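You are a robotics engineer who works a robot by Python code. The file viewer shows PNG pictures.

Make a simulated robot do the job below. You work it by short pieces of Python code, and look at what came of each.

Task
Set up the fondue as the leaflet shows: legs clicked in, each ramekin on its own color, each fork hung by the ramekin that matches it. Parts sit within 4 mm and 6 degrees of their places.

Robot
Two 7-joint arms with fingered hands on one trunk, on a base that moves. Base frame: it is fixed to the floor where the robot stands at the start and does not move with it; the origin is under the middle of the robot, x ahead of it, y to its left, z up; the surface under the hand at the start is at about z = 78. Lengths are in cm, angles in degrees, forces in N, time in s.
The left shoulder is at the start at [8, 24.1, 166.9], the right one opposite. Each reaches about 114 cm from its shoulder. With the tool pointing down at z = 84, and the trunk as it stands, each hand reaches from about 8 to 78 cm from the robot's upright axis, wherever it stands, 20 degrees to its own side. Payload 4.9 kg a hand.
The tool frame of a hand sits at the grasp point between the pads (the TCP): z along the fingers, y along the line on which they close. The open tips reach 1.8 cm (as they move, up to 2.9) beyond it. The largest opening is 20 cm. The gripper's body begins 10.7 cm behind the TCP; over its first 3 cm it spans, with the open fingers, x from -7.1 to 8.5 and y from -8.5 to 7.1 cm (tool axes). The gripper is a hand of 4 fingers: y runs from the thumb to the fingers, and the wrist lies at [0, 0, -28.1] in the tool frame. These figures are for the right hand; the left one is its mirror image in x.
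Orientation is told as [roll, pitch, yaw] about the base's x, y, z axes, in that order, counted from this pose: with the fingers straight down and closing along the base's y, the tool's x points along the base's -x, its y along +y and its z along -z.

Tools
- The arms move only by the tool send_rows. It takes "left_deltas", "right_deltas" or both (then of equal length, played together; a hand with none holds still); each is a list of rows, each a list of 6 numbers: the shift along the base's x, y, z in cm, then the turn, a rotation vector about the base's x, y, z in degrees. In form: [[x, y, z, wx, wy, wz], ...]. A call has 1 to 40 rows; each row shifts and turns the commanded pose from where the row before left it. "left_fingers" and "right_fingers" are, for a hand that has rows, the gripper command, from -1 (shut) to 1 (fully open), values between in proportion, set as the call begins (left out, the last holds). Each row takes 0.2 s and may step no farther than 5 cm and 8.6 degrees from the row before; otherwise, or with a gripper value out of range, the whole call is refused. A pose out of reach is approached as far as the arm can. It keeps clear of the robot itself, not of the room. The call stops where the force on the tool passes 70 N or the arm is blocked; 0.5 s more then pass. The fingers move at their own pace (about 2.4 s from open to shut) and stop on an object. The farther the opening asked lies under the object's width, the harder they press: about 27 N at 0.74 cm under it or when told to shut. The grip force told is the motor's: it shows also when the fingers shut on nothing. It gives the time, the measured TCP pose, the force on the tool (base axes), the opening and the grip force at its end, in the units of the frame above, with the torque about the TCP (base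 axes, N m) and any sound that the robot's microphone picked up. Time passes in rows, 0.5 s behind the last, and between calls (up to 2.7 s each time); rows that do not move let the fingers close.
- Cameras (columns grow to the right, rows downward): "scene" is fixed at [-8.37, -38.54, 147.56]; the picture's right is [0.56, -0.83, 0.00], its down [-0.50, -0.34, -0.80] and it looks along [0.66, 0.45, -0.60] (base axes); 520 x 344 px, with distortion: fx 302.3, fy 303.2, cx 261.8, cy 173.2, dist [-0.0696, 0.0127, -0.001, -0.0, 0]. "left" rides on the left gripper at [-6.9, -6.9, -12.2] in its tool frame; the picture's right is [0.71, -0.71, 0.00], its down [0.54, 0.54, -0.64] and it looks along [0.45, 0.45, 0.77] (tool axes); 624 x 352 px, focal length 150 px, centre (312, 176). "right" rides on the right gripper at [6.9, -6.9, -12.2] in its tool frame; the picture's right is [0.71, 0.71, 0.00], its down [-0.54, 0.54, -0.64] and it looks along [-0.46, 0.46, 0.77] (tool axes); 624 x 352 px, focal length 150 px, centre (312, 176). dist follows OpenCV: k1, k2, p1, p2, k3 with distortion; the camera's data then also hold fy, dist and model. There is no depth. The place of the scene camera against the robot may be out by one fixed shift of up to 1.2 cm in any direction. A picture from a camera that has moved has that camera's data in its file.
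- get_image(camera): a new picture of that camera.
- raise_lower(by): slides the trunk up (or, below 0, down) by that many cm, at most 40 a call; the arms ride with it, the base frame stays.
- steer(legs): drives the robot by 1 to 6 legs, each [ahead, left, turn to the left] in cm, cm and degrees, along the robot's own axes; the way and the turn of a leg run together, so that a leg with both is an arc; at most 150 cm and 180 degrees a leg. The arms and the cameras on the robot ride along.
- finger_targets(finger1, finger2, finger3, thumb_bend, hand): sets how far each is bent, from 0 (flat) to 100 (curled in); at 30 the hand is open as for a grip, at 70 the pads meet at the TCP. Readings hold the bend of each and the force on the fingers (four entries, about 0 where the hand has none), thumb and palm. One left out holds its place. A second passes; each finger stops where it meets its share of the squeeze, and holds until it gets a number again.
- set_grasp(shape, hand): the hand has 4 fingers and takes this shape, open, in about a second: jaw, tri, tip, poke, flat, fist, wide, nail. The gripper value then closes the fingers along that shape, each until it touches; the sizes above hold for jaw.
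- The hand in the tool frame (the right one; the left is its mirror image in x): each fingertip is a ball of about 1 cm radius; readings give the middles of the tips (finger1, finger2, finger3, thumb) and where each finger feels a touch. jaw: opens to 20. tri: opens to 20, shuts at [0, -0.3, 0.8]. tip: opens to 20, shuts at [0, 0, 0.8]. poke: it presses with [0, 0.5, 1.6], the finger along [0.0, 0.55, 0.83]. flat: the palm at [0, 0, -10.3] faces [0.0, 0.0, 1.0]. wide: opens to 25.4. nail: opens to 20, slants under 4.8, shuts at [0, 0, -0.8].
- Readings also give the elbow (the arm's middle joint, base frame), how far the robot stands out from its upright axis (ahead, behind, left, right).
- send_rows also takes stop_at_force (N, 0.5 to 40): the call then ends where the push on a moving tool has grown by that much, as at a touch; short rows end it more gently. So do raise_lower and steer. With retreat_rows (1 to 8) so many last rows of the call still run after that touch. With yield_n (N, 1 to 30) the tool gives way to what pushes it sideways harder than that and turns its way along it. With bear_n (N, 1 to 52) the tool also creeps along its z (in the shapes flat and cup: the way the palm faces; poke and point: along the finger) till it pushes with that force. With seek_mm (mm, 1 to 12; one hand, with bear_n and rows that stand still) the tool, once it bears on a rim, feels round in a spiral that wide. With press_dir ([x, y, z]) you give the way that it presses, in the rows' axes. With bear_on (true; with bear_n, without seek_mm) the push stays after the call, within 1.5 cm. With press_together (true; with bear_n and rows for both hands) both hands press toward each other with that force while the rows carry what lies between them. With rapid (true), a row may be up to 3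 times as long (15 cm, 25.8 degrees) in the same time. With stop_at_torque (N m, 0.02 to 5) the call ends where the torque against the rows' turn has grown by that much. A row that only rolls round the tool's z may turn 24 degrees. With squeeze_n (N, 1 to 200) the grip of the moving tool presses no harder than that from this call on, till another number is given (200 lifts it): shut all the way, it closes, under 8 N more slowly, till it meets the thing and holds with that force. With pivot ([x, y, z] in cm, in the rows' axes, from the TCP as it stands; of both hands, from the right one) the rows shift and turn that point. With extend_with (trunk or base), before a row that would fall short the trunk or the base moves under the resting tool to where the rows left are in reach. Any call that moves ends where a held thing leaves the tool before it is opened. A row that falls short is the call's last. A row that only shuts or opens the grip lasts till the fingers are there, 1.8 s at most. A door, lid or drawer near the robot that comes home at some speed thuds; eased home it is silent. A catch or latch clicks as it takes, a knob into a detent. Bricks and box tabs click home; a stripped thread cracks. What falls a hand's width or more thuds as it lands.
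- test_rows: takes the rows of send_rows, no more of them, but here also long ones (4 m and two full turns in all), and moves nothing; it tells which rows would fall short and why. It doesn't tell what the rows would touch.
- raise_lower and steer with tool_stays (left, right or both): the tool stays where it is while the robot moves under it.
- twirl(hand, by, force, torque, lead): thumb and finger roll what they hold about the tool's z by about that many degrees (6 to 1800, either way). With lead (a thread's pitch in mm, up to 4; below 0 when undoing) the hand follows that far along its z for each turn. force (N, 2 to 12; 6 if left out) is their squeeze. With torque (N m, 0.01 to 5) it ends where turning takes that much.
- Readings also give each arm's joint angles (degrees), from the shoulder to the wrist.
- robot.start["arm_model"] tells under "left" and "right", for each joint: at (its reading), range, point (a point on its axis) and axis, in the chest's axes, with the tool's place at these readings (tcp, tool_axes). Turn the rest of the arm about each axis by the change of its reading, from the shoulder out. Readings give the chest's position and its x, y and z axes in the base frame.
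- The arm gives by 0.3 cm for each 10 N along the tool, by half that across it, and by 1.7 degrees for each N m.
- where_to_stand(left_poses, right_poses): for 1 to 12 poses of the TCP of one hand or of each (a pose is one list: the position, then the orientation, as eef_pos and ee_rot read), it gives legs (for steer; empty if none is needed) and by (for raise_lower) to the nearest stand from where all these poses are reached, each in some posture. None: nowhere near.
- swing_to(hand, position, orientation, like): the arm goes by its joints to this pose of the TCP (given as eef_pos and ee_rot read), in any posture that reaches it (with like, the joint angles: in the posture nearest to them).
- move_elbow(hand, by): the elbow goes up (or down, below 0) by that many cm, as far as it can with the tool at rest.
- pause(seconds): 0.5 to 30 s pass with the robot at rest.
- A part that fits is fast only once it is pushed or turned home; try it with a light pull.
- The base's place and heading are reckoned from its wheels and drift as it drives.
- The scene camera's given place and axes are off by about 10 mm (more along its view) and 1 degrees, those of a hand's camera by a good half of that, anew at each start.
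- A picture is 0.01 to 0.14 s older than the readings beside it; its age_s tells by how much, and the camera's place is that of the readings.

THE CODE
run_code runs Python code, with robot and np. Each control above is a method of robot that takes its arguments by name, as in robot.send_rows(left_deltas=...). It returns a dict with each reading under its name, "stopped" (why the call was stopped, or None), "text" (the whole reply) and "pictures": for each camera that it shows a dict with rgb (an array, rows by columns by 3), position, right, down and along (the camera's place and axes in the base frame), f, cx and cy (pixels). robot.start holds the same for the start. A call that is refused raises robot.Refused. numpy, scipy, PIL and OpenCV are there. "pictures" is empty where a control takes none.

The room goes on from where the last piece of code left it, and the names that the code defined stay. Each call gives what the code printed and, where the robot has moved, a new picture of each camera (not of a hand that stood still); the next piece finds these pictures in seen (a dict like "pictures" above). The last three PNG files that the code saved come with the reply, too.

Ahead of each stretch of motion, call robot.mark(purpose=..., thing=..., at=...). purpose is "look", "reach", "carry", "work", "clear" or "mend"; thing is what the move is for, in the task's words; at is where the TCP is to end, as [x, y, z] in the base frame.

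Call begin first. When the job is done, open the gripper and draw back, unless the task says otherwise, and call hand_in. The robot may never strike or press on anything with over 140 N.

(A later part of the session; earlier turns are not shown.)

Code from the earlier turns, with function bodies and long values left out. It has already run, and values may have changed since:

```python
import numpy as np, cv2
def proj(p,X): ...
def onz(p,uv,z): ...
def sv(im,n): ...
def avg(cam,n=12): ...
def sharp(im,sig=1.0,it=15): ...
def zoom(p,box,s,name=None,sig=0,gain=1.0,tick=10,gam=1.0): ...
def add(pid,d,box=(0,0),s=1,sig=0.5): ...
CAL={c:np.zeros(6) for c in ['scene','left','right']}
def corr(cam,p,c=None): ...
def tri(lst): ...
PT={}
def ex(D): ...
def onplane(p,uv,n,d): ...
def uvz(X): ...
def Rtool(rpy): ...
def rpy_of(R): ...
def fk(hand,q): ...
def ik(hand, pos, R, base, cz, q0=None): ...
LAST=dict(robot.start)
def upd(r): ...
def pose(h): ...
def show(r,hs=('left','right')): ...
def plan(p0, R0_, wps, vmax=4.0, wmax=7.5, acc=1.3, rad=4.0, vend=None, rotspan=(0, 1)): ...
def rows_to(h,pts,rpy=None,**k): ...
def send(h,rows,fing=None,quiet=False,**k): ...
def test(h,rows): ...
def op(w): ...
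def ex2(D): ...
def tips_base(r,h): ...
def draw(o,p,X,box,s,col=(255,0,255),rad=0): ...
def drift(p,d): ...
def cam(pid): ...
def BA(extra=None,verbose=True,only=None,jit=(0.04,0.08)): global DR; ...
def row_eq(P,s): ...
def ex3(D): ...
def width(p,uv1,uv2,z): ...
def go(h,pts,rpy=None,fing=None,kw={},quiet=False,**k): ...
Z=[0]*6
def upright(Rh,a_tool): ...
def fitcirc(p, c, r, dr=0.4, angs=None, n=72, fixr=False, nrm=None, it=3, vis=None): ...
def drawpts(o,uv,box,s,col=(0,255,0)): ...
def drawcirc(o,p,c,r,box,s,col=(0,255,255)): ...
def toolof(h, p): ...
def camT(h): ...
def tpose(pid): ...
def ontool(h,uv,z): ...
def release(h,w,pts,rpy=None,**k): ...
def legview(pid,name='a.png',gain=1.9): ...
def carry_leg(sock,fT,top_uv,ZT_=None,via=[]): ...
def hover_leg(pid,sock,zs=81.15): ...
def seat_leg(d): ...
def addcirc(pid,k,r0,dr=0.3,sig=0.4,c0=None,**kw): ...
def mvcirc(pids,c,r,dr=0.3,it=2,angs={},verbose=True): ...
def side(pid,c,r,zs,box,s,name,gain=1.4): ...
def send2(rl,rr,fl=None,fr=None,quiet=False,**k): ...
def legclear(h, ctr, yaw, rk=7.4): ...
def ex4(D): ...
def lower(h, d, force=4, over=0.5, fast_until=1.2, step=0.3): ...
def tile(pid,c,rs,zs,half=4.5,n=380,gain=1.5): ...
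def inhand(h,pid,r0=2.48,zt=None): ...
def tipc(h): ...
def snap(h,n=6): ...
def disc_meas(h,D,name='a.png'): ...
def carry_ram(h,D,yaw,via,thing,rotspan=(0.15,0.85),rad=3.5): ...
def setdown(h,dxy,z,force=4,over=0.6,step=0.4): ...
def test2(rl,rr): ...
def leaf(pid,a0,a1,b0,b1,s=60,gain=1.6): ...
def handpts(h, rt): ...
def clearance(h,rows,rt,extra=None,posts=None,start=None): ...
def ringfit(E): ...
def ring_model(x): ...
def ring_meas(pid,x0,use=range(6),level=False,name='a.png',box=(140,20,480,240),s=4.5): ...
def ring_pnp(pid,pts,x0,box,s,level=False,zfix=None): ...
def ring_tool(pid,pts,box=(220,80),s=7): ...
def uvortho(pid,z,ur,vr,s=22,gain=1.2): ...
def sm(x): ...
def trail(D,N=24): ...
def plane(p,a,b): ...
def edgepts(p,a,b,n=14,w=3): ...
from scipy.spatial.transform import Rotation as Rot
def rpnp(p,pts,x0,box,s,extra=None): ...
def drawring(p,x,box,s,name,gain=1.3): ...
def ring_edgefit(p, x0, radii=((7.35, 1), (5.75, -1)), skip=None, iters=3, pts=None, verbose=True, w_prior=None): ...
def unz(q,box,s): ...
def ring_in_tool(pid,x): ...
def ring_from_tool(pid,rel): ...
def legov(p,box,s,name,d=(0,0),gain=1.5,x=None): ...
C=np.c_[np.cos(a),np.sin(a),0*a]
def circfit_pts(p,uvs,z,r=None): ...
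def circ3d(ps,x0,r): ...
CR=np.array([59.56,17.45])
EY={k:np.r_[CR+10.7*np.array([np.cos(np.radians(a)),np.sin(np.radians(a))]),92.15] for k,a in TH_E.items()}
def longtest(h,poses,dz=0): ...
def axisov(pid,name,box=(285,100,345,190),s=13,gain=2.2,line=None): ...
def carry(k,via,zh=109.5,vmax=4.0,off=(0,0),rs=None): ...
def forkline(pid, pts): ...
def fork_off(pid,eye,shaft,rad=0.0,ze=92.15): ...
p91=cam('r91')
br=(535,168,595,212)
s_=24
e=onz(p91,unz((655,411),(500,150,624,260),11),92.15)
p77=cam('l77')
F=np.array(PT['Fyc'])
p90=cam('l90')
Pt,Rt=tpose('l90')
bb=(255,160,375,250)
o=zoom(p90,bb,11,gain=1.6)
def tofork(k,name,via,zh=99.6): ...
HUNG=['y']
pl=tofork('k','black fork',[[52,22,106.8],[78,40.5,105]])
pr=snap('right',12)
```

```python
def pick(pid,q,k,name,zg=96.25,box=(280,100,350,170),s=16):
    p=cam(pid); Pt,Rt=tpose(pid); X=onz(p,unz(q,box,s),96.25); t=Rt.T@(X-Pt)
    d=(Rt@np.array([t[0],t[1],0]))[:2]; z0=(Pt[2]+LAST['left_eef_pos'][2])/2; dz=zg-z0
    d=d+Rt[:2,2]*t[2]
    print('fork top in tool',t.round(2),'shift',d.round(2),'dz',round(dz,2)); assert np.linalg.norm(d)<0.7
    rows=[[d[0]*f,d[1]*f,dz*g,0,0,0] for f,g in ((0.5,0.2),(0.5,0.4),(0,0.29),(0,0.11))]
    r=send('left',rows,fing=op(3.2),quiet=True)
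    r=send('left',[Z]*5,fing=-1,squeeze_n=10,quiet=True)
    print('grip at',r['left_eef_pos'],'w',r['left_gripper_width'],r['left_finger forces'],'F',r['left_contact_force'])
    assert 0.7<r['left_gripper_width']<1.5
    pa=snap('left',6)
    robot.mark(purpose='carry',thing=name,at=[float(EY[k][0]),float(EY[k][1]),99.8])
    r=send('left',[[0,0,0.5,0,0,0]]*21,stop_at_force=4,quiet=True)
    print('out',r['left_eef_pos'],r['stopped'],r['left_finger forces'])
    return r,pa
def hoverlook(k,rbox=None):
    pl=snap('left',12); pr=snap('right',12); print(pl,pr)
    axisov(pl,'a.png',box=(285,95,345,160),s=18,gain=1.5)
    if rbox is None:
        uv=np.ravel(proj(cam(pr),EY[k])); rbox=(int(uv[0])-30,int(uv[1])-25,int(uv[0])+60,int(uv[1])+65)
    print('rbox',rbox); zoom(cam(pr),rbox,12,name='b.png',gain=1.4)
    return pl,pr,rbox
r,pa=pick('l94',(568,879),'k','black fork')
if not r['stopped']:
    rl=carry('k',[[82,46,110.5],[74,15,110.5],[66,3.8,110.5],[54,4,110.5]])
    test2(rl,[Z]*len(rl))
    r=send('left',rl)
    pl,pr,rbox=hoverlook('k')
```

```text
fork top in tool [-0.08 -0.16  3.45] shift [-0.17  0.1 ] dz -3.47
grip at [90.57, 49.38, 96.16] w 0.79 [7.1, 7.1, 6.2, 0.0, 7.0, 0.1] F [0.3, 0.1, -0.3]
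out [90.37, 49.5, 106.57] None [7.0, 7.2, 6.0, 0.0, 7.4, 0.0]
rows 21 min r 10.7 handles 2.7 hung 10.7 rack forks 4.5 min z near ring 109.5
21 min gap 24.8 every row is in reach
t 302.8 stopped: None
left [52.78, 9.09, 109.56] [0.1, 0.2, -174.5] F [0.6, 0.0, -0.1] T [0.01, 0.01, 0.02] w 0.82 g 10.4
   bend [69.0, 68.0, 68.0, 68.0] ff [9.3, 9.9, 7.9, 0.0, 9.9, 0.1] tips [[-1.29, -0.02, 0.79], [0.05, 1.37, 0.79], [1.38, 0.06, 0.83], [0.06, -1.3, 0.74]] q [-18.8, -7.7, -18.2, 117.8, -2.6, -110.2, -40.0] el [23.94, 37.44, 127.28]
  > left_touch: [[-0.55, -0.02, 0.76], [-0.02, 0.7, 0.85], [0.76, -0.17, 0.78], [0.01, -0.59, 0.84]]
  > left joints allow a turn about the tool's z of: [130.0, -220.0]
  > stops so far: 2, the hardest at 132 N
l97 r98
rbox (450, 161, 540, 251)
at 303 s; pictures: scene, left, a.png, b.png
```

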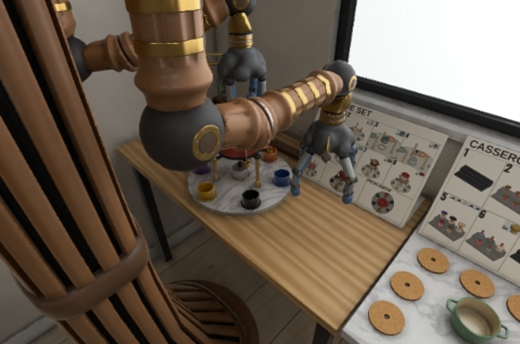

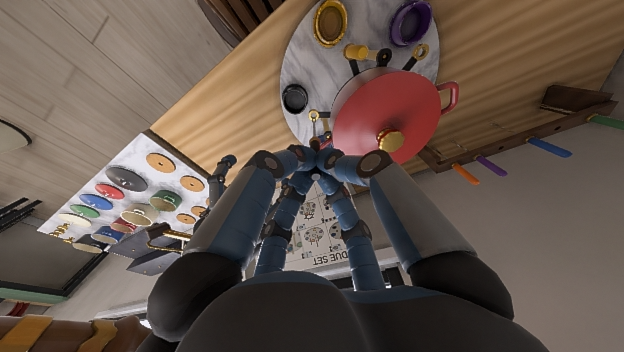

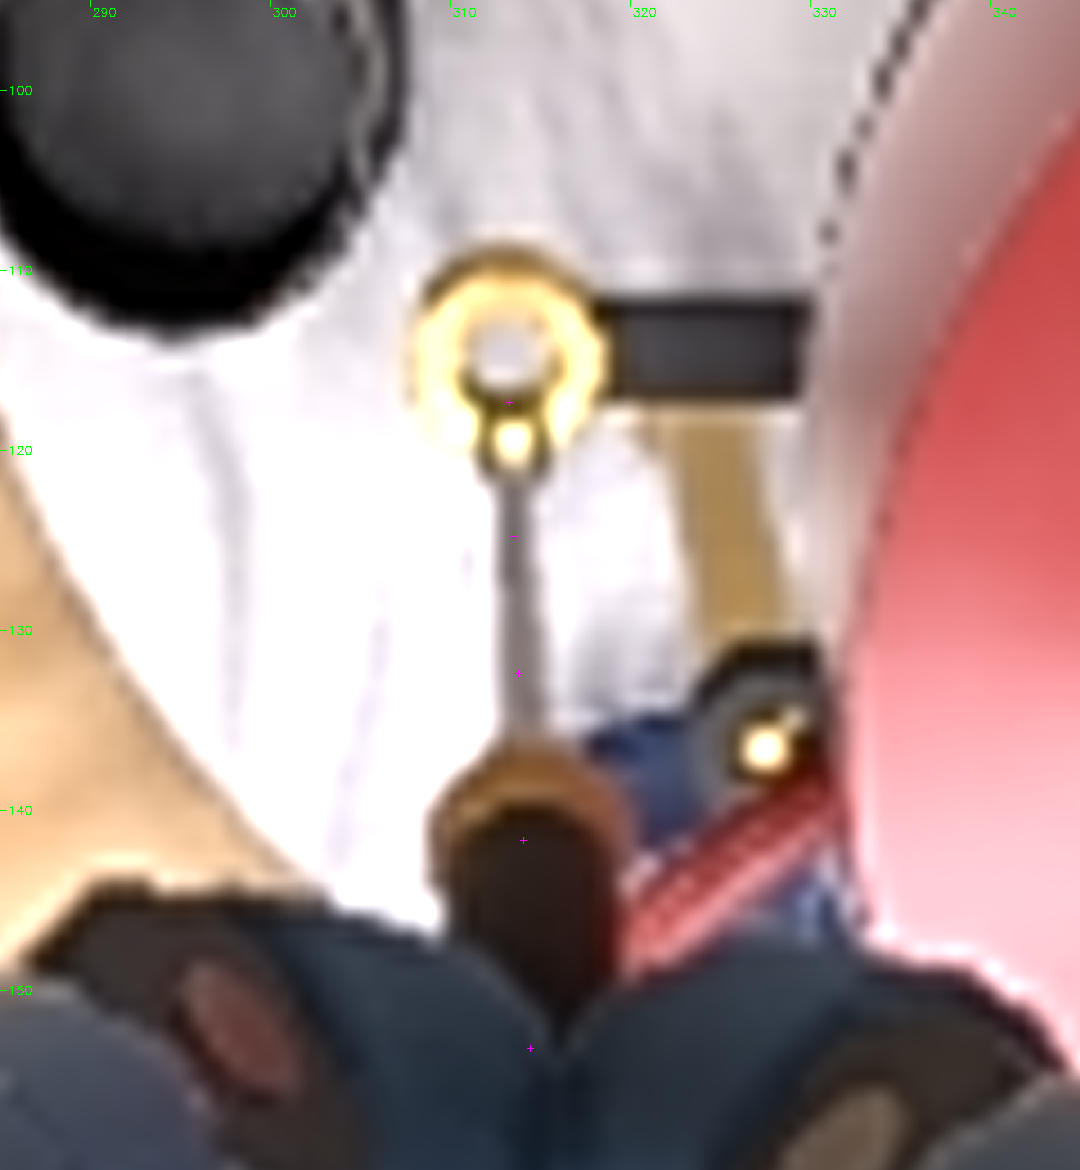

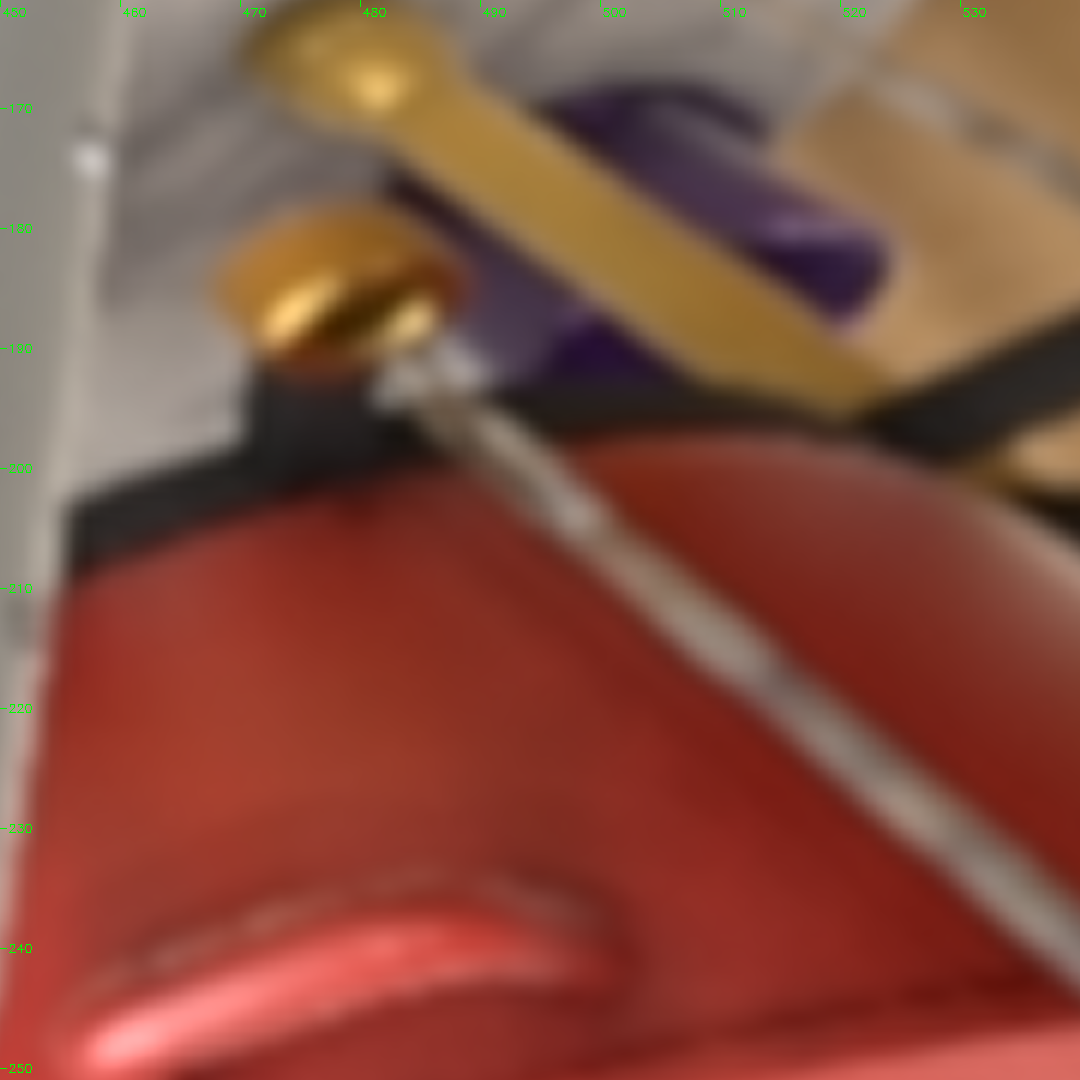

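```python
def side_off(pr,rbox,eye,a,b_,s=12):
    p=cam(pr); Cc=np.array(p['position']); Pe=onz(p,unz(eye,rbox,s),92.15)
    n_=np.cross(onz(p,unz(a,rbox,s),80.)-Cc,onz(p,unz(b_,rbox,s),80.)-Cc); n_/=np.linalg.norm(n_)
    v=(Pe-Cc)@n_; print('side view: eyelet off the fork plane',(n_*v).round(2)); return n_[:2],v
def fuse(pl,d,side=None):
    Pt,Rt=tpose(pl); lat=(Rt@np.array([1,-1,0])/np.sqrt(2))[:2]; aw=(Rt@np.array([1,1,0])/np.sqrt(2))[:2]
    A=[lat/0.04,aw/0.12]; y=[d@lat/0.04,d@aw/0.12]
    if side is not None: A.append(side[0]/0.05); y.append(side[1]/0.05)
    x=np.linalg.lstsq(np.array(A),np.array(y),rcond=None)[0]; print('fused',x.round(2)); return x
def hang(k,name,d,zend=99.95):
    z0=LAST['left_eef_pos'][2]; dz=z0-zend-1.2-0.37; n=int(np.ceil(dz/0.5))
    rows=[[d[0],d[1],-0.15,0,0,0],[0,0,-0.3,0,0,0],[0,0,-0.35,0,0,0],[0,0,-0.4,0,0,0]]+[[0,0,-dz/n,0,0,0]]*n+[[0,0,-0.25,0,0,0],[0,0,-0.12,0,0,0]]
    r=send('left',rows,stop_at_force=2.5,quiet=True)
    print('down',r['left_eef_pos'],r['stopped'],r['left_contact_force'],r['left_finger forces'])
    p1=snap('left',8); zoom(cam(p1),(260,100,370,210),9,name='a.png',gain=1.5)
    return r,p1
def letgo(k,name):
    robot.mark(purpose='clear',thing=name,at=[float(EY[k][0]),float(EY[k][1]),103])
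    r=send('left',[Z,Z],fing=op(1.9),quiet=True); print('open',r['left_gripper_width'],r['left_finger forces'],r['left_contact_force'])
    p2=snap('left',8); zoom(cam(p2),(260,100,370,210),9,name='c.png',gain=1.5); HUNG.append(k); return p2
b=(285,95,345,160)
d=fork_off('l97',unz((508,362),b,18),[unz(q,b,18) for q in [(514,440),(518,560),(524,700),(531,830)]])
sd=side_off('r98',rbox,(350,315),(575,510),(1075,950))
d=fuse('l97',d,sd)
r,p1=hang('k','black fork',d)
pr=snap('right',10); zoom(cam(pr),(440,130,600,290),7,name='b.png',gain=1.4)
```

```text
eyelet in tool [-0.24 -0.1  17.36] shaft [[15.75, -0.05], [12.64, -0.04], [9.63, -0.02], [7.3, 0.0]] need lat -0.04 away -0.24 base [-0.21  0.13 -0.  ]
side view: eyelet off the fork plane [ 0.02 -0.   -0.  ]
fused [-0.03 -0.01]
down [52.72, 9.08, 100.11] None [-0.1, 0.6, 0.4] [9.3, 9.6, 8.1, 0.0, 10.1, 0.1]
at 308 s; pictures: scene, left, a.png, b.png
```

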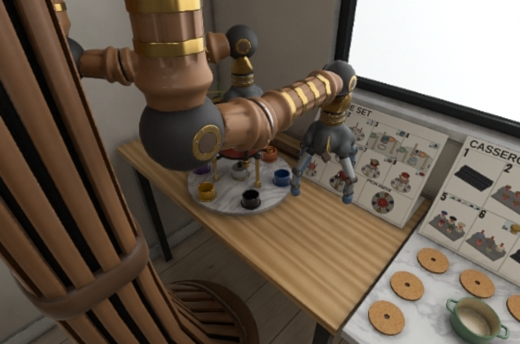

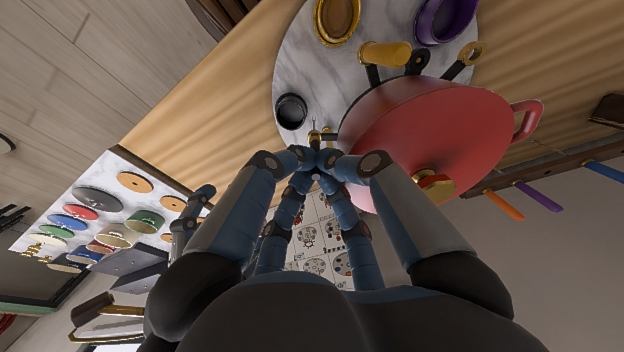

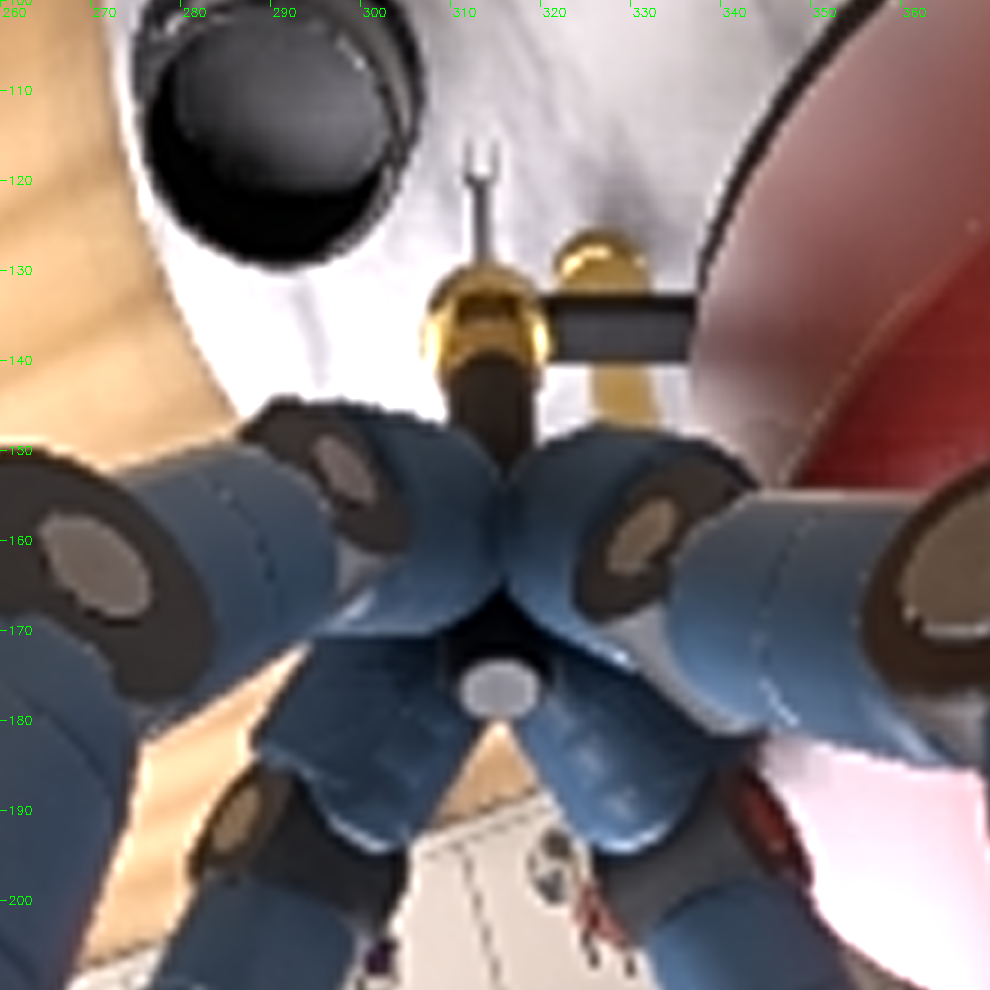

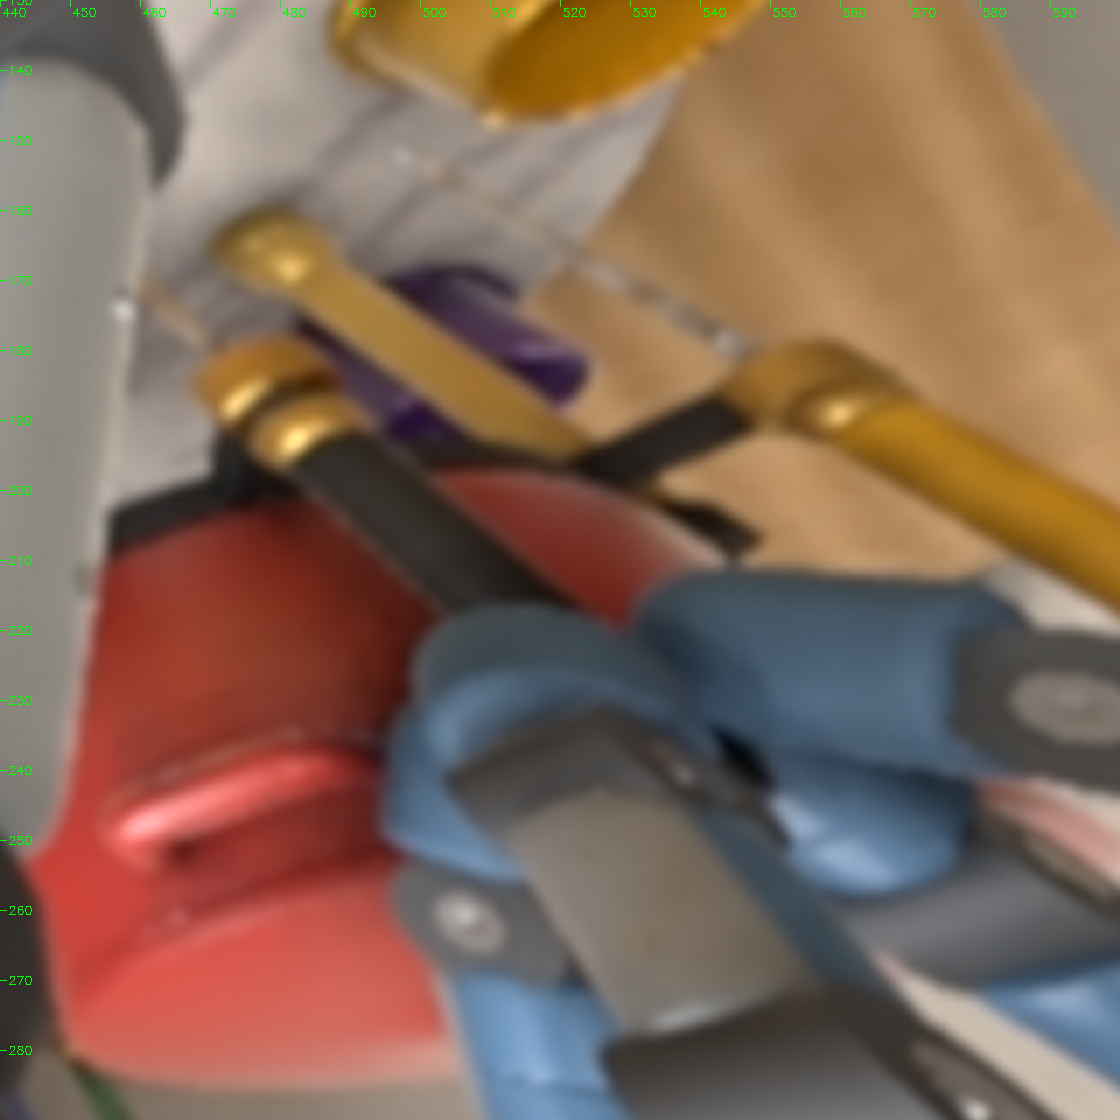

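```python
r=send('left',[[0,0,-0.12,0,0,0],[0,0,-0.1,0,0,0]],stop_at_force=2,quiet=True); print(r['left_eef_pos'],r['stopped'])
p2=letgo('k','black fork')
pl=tofork('b','blue fork',[[55.5,12,107],[78,35,105.5]])
pr=snap('right',12); zoom(cam(pr),(440,130,624,320),6,name='b.png',gain=1.4)
```

```text
[52.76, 8.89, 99.94] None
open 1.85 [0.0, 0.0, 0.0, 0.0, 0.1, 0.0] [-0.7, -0.2, -0.2]
rows 16 z over knob 105.5 z over ring 102.9 min z 99.6
t 314.7 stopped: None
left [89.77, 44.29, 99.59] [-0.3, -0.4, -143.9] F [0.4, 1.2, -0.6] T [-0.01, 0.02, -0.02] w 4.14 g 0.1
   bend [62.0, 62.0, 62.0, 62.0] ff [0.1, 0.1, 0.0, 0.0, 0.0, 0.0] tips [[-3.0, -0.04, 0.81], [0.02, 3.08, 0.88], [2.99, 0.04, 0.87], [-0.01, -2.96, 0.73]] q [9.2, 24.5, 8.6, 64.5, -3.7, -88.9, -62.2] el [48.76, 38.32, 132.99]
  > left joints allow a turn about the tool's z of: [120.0, -250.0]
  > stops so far: 2, the hardest at 132 N
l102
picture TCP [89.85 44.26 99.6 ] fork [89.71071013 44.27823802]
at 315 s; pictures: scene, left, c.png, a.png, b.png
```

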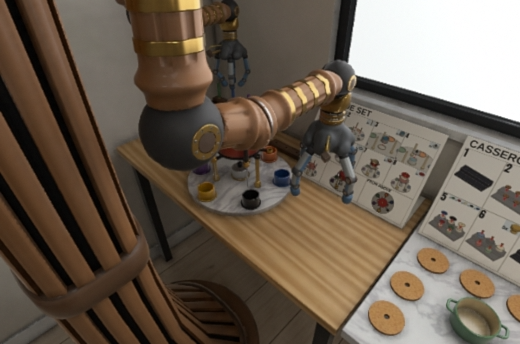

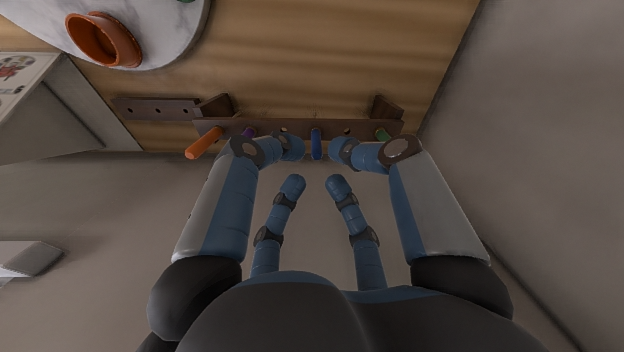

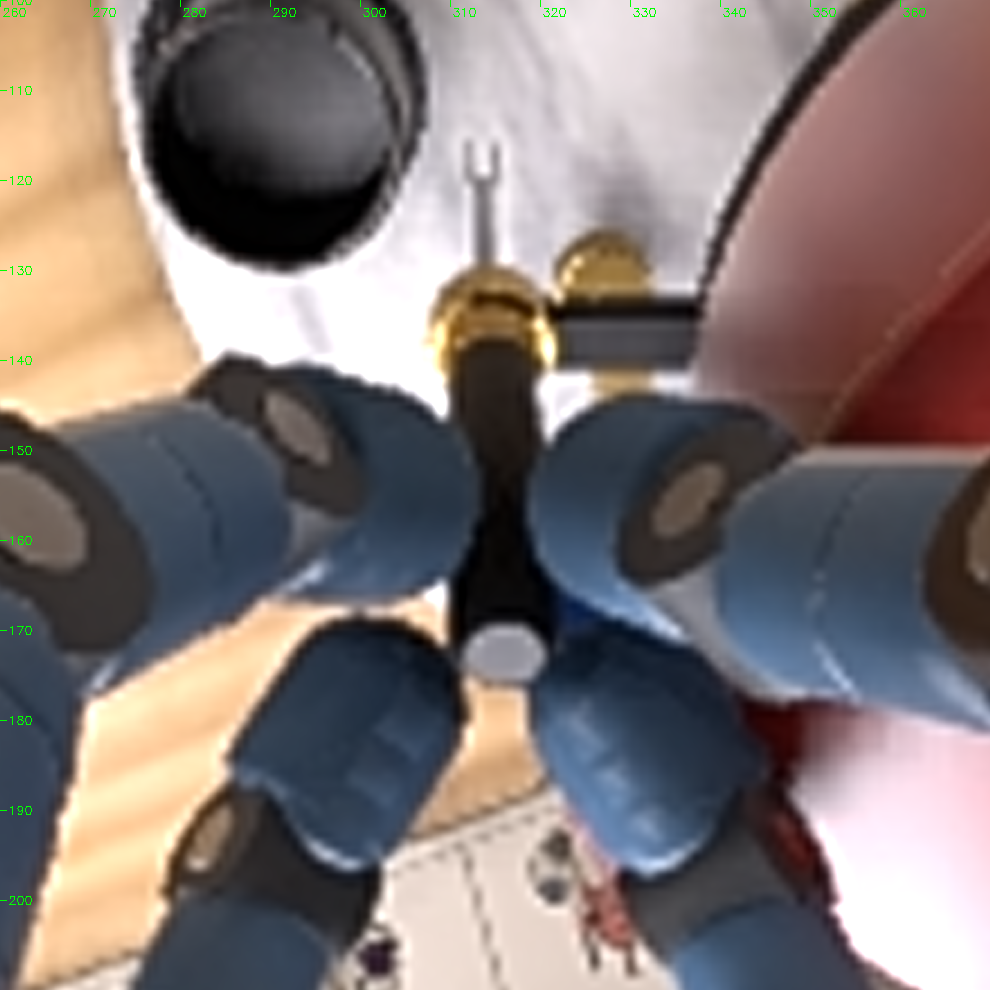

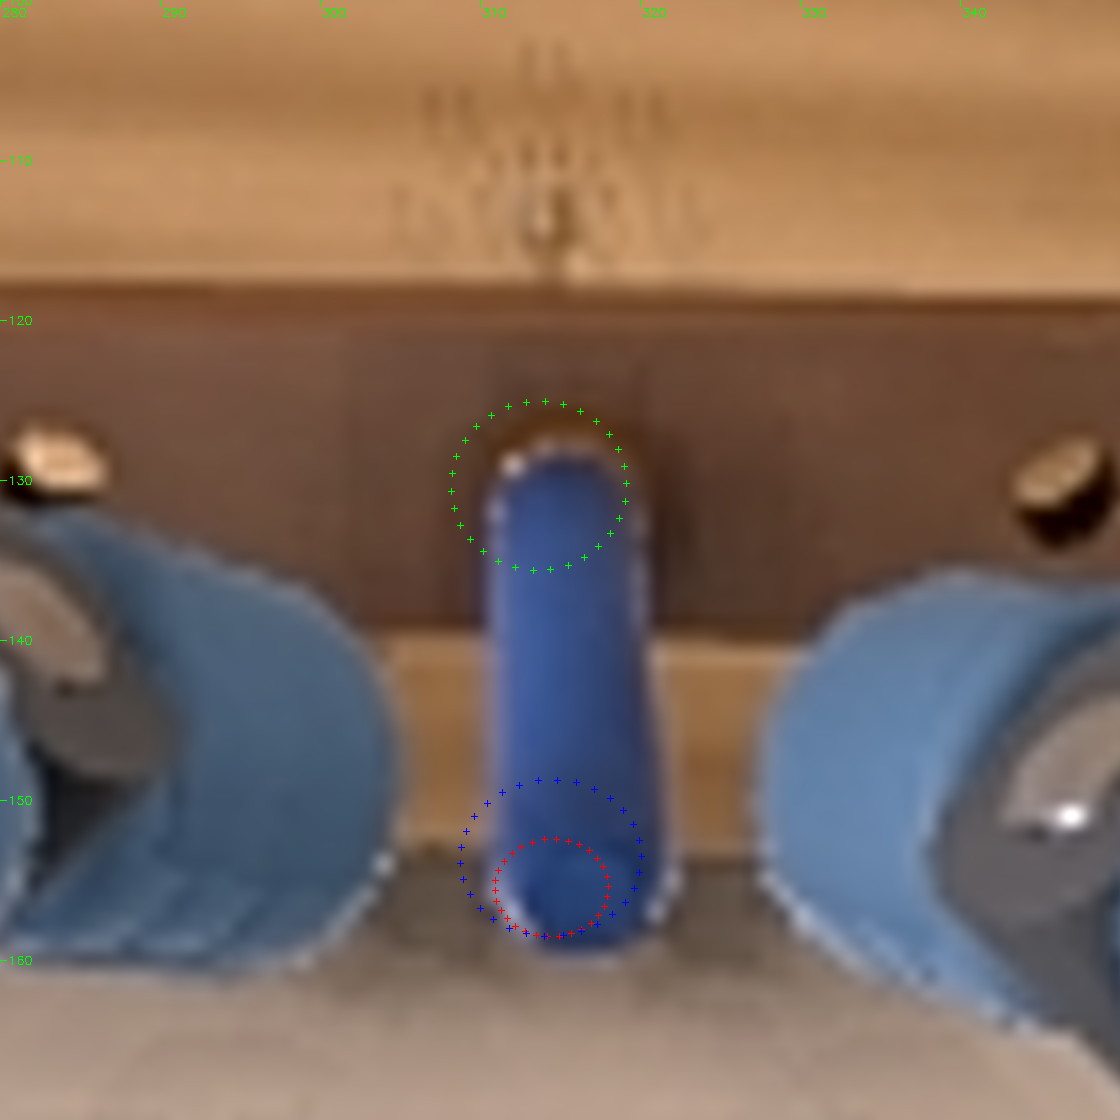

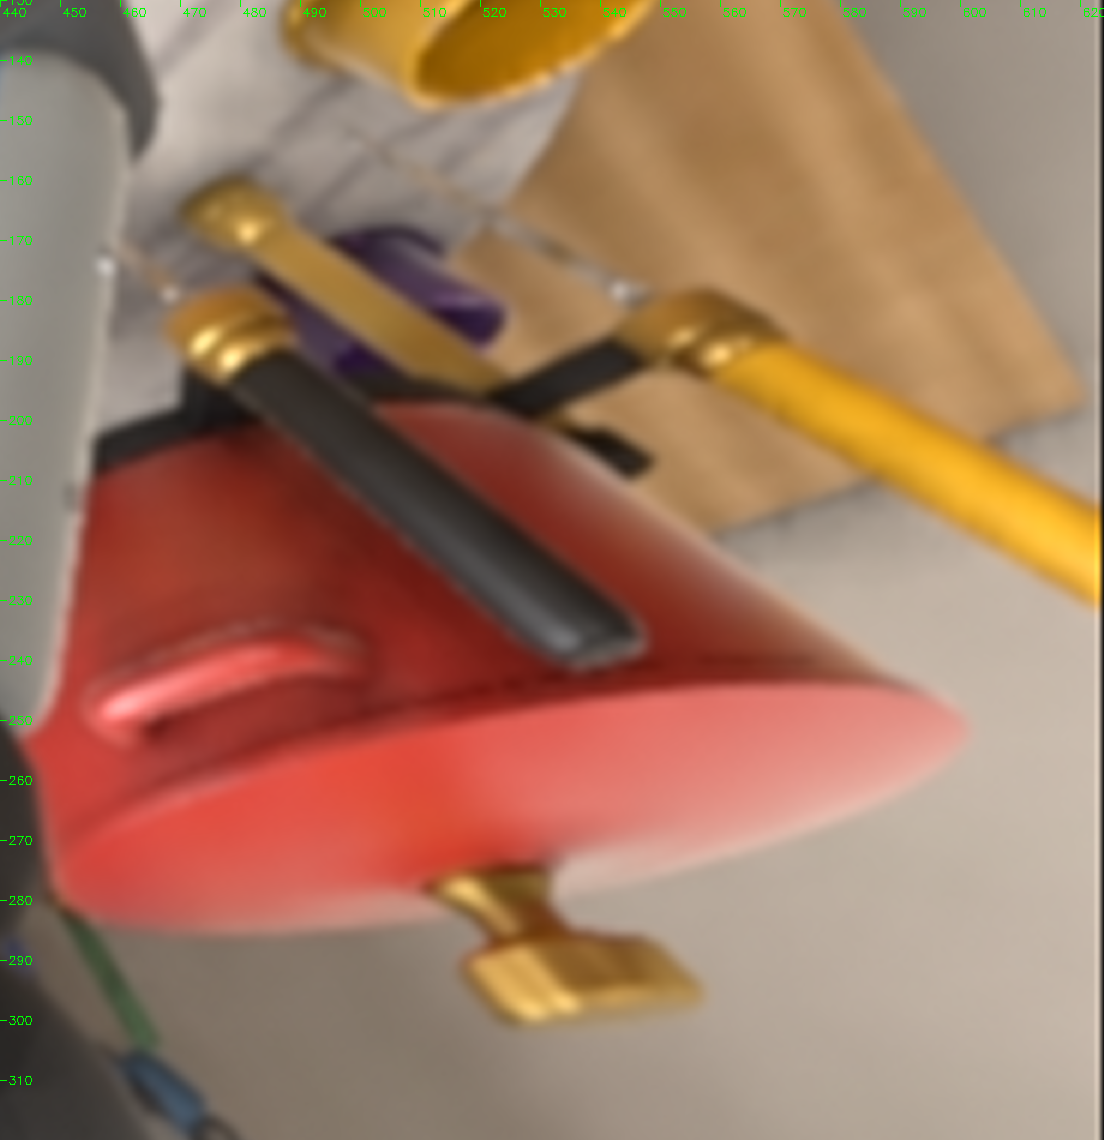

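```python
def tri2(pa,qa,pb,qb):
    A=np.zeros((3,3)); y=np.zeros(3); rs=[]
    for p,q in ((pa,qa),(pb,qb)):
        Cc=np.array(p['position']); d=onz(p,q,80.)-Cc; d/=np.linalg.norm(d); M=np.eye(3)-np.outer(d,d); A+=M; y+=M@Cc; rs.append((M,Cc))
    X=np.linalg.solve(A,y); return X,[np.linalg.norm(M@(X-Cc)).round(2) for M,Cc in rs]
b=(285,95,345,160)
for nm,pl_,pr_,rb,s_,prs in (('black','l97','r98',rbox,12,[((508,362),(350,317)),((514,482),(580,515)),((513,410),(405,365))]),
                          ('yellow','l88','r89',(500,150,624,260),11,[((495,375),(655,411)),((515,465),(940,585)),((510,400),(715,455))])):
    Pt,Rt=tpose(pl_)
    for ql,qr in prs:
        X,e=tri2(cam(pl_),unz(ql,b,18),cam(pr_),unz(qr,rb,s_)); print(nm,X.round(2),e,(Rt.T@(X-Pt)).round(2))
ims=[]
for pid in ('l86','l88','l90','l96','l97','l99'):
    try: ims.append(np.array(axisov(pid,None,box=(303,108,325,146),s=14,gain=1.3 if pid not in('l86','l96') else 2.2)))
    except Exception as ex: print(pid,ex)
sv(np.hstack(ims),'a.png')
```

```text
black [52.75  9.1  92.07] [np.float64(0.15), np.float64(0.15)] [-0.07 -0.05 17.44]
black [52.84  9.03 95.06] [np.float64(0.09), np.float64(0.09)] [ 0.01  0.03 14.46]
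black [52.84  9.02 92.91] [np.float64(0.05), np.float64(0.05)] [ 0.01  0.04 16.6 ]
yellow [48.89 19.13 92.29] [np.float64(0.12), np.float64(0.12)] [-0.14  0.15 17.33]
yellow [48.97 19.3  94.94] [np.float64(0.17), np.float64(0.17)] [ 0.02  0.04 14.67]
yellow [48.98 19.27 92.92] [np.float64(0.14), np.float64(0.14)] [ 0.01  0.08 16.7 ]
at 315 s; pictures: a.png
```

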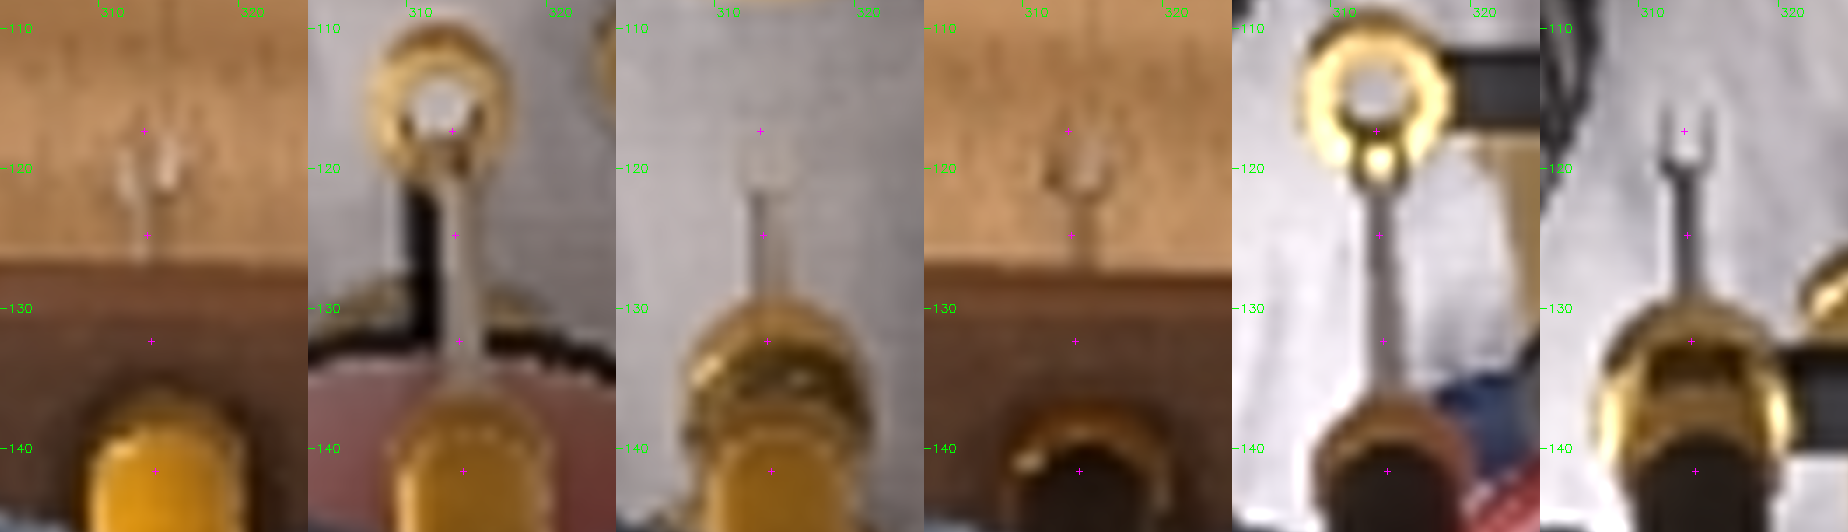

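```python
r,pa=pick('l102',(580,897),'b','blue fork')
if not r['stopped']:
    rl=carry('b',[[81,40,110.5],[74,15,110.5],[68,7.5,110.3]])
    test2(rl,[Z]*len(rl))
    r=send('left',rl)
    pl=snap('left',12); print(pl); axisov(pl,'a.png',box=(285,95,345,160),s=18,gain=1.3)
```

```text
fork top in tool [ 0.05 -0.16  3.35] shift [-0.07  0.16] dz -3.34
grip at [89.66, 44.46, 96.04] w 0.93 [9.0, 9.9, 9.0, 0.0, 9.9, 0.1] F [0.9, -0.8, -0.3]
out [89.73, 44.33, 106.49] None [10.0, 10.0, 9.6, 0.0, 9.8, 0.0]
rows 16 min r 10.7 handles 3.8 hung 10.7 rack forks 7.9 min z near ring 109.5
16 min gap 27.7 every row is in reach
t 327.0 stopped: None
left [63.33, 7.53, 109.62] [0.0, 0.2, -114.9] F [0.5, -0.2, 0.0] T [0.02, 0.0, 0.01] w 0.96 g 10.4
   bend [68.0, 68.0, 69.0, 68.0] ff [9.7, 9.9, 10.1, 0.1, 9.7, 0.0] tips [[-1.41, 0.08, 0.81], [0.04, 1.42, 0.82], [1.33, -0.11, 0.8], [0.04, -1.37, 0.8]] q [-24.3, 3.8, -6.8, 106.4, 0.3, -110.1, 14.9] el [32.05, 33.44, 127.35]
  > left_touch: [[-0.71, 0.01, 0.79], [0.0, 0.63, 0.76], [0.55, -0.11, 0.81], [-0.1, -0.72, 0.79]]
  > left joints allow a turn about the tool's z of: [180.0, -150.0]
  > stops so far: 2, the hardest at 132 N
l105
at 327 s; pictures: scene, left, a.png
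```

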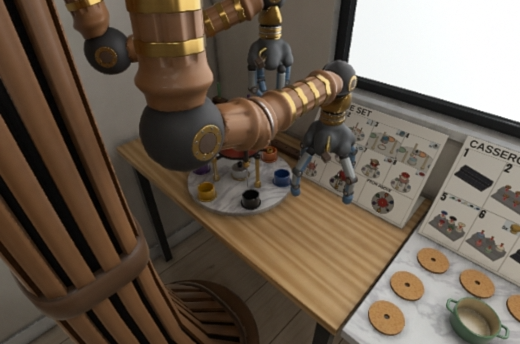

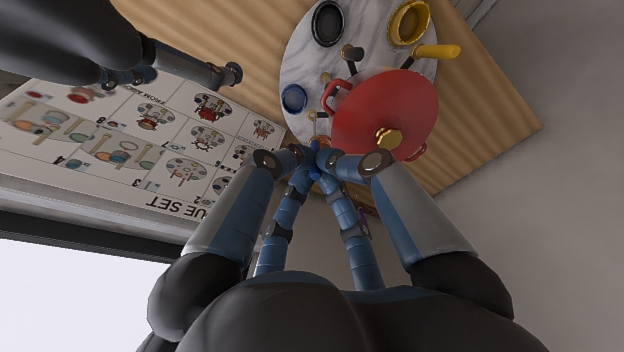

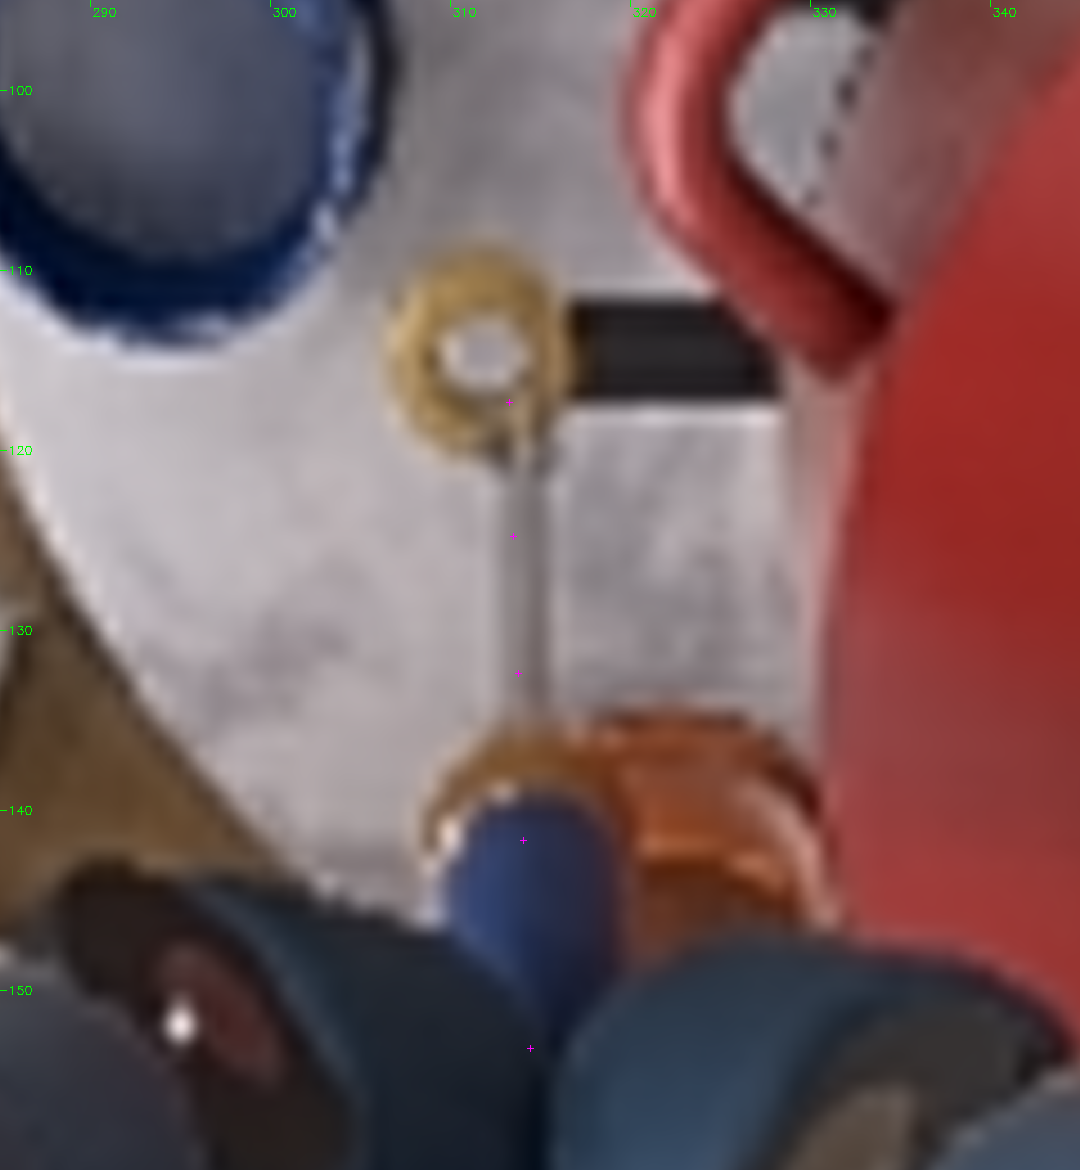

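```python
b=(285,95,345,160)
def corr(pid,eye,shaft,wa=0.75,rad=0.0):
    d=fork_off(pid,unz(eye,b,18),[unz(q,b,18) for q in shaft],rad=rad); Pt,Rt=tpose(pid)
    aw=(Rt@np.array([1,1,0])/np.sqrt(2))[:2]; return d-(1-wa)*aw*(d@aw)
def hang(k,name,d,zend=99.9):
    z0=LAST['left_eef_pos'][2]; dz=z0-zend-1.2-0.37; n=int(np.ceil(dz/0.5))
    rows=[[d[0]*0.6,d[1]*0.6,-0.05,0,0,0],[d[0]*0.4,d[1]*0.4,-0.15,0,0,0],[0,0,-0.25,0,0,0],[0,0,-0.35,0,0,0],[0,0,-0.4,0,0,0]]+[[0,0,-dz/n,0,0,0]]*n+[[0,0,-0.25,0,0,0],[0,0,-0.12,0,0,0]]
    r=send('left',rows,stop_at_force=2.5,quiet=True)
    print('down',r['left_eef_pos'],r['stopped'],r['left_contact_force'],r['left_finger forces'])
    p1=snap('left',8); zoom(cam(p1),(260,100,370,210),9,name='a.png',gain=1.5)
    return r,p1
d=corr('l105',(481,360),[(520,460),(524,560),(526,700),(530,830)]); print(d)
r,p1=hang('b','blue fork',d)
```

```text
Traceback (most recent call last):
  File "code131", line 13, in <module>
    d=corr('l105',(481,360),[(520,460),(524,560),(526,700),(530,830)]); print(d)
  File "code131", line 4, in corr
    d=fork_off(pid,unz(eye,b,18),[unz(q,b,18) for q in shaft],rad=rad); Pt,Rt=tpose(pid)
  File "code121", line 10, in fork_off
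    p=cam(pid); Pt,Rt=tpose(pid)
  File "code13", line 13, in cam
    c,p=PIC[pid]; q=corr(c,p)
                    ~~~~^^^^^
TypeError: corr() missing 1 required positional argument: 'shaft'
at 327 s; pictures: none, as the robot has not moved
```

```python
fcorr=corr
def corr(cam,p,c=None):
    c=CAL[cam] if c is None else c
    B=np.stack([p['right'],p['down'],p['along']],1)
    U,_,Vt=np.linalg.svd(B); B=U@Vt
    B2=B@Rot.from_rotvec(np.radians(c[3:6])).as_matrix()
    q=dict(p); q['position']=p['position']+B@c[:3]; q['right'],q['down'],q['along']=B2.T
    return q
b=(285,95,345,160)
chk=fork_off('l97',unz((508,362),b,18),[unz(q,b,18) for q in [(514,440),(518,560),(524,700),(531,830)]])
assert np.allclose(chk,[-0.21,0.13],atol=0.015)
d=fcorr('l105',(481,360),[(520,460),(524,560),(526,700),(530,830)]); print(d)
assert np.linalg.norm(d)<0.7
r,p1=hang('b','blue fork',d)
```

```text
eyelet in tool [-0.24 -0.1  17.36] shaft [[15.75, -0.05], [12.64, -0.04], [9.63, -0.02], [7.3, 0.0]] need lat -0.04 away -0.24 base [-0.21  0.13 -0.  ]
eyelet in tool [-0.39  0.14 17.62] shaft [[15.19, 0.01], [12.64, 0.01], [9.63, -0.01], [7.3, -0.01]] need lat -0.40 away -0.18 base [-0.03 -0.43 -0.  ]
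[ 0.01192603 -0.41959738]
down [63.16, 7.17, 99.87] None [0.1, -0.1, -0.5] [9.6, 10.0, 10.3, 0.0, 9.7, 0.0]
at 332 s; pictures: scene, left, a.png
```

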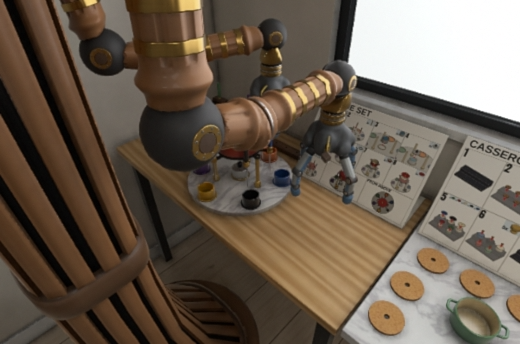

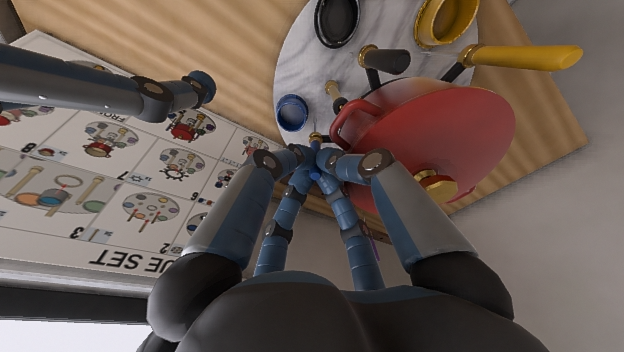

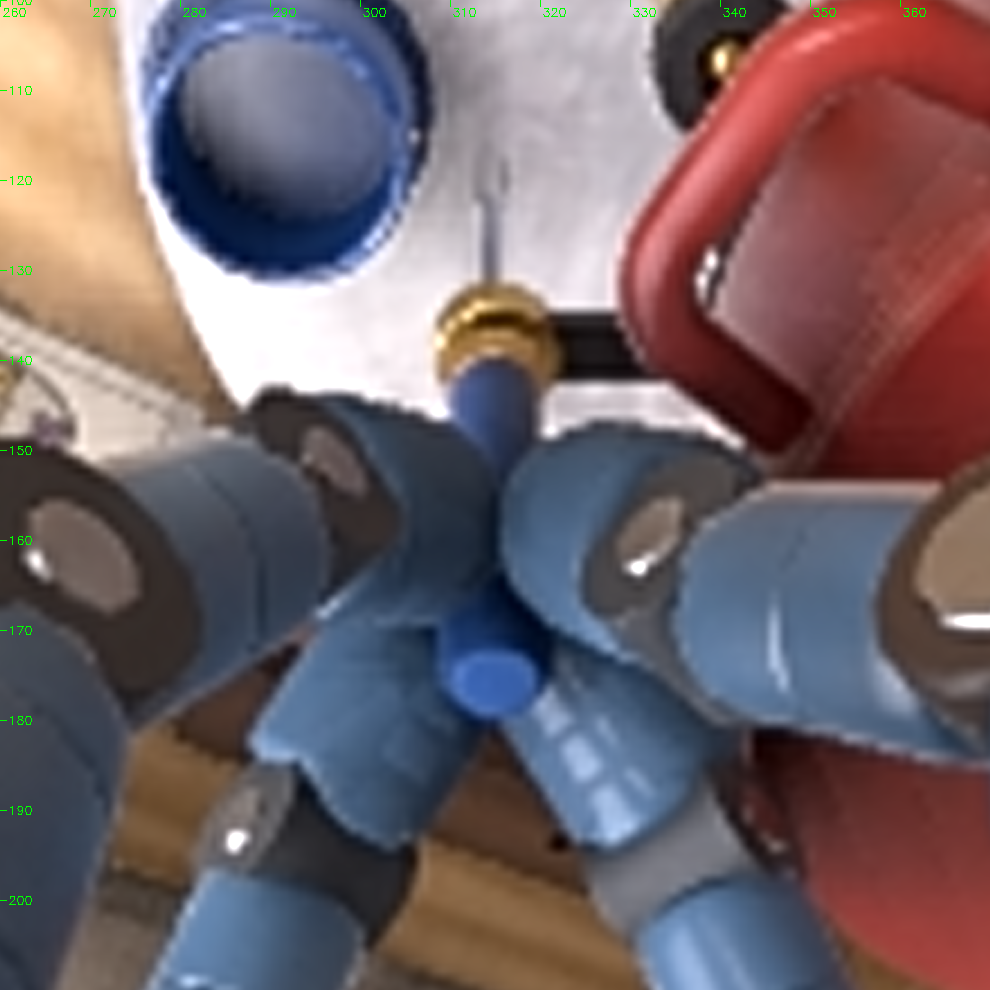

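```python
p2=letgo('b','blue fork')
pl=tofork('p','purple fork',[[66,10.5,106],[80,26,104.5]])
```

```text
open 1.9 [0.0, 0.0, 0.0, 0.1, 0.1, 0.0] [0.2, 1.2, 0.0]
rows 13 z over knob 999 z over ring 103.0 min z 99.6
t 338.2 stopped: None
left [88.09, 34.73, 99.6] [0.1, -0.1, -143.4] F [-0.8, 0.6, 0.4] T [0.01, -0.02, 0.01] w 4.0 g 0.0
   bend [62.0, 62.0, 62.0, 62.0] ff [0.0, 0.1, 0.1, 0.0, 0.0, 0.1] tips [[-2.87, 0.07, 0.78], [0.08, 3.01, 0.82], [3.01, -0.02, 0.78], [0.0, -3.01, 0.81]] q [0.9, 21.1, 7.3, 69.3, -2.5, -90.0, -52.6] el [46.17, 35.34, 131.81]
  > left joints allow a turn about the tool's z of: [130.0, -240.0]
  > stops so far: 2, the hardest at 132 N
l108
picture TCP [88.12 34.57 99.43] fork [88.21304159 34.61812801]
at 338 s; pictures: scene, left, c.png, a.png
```

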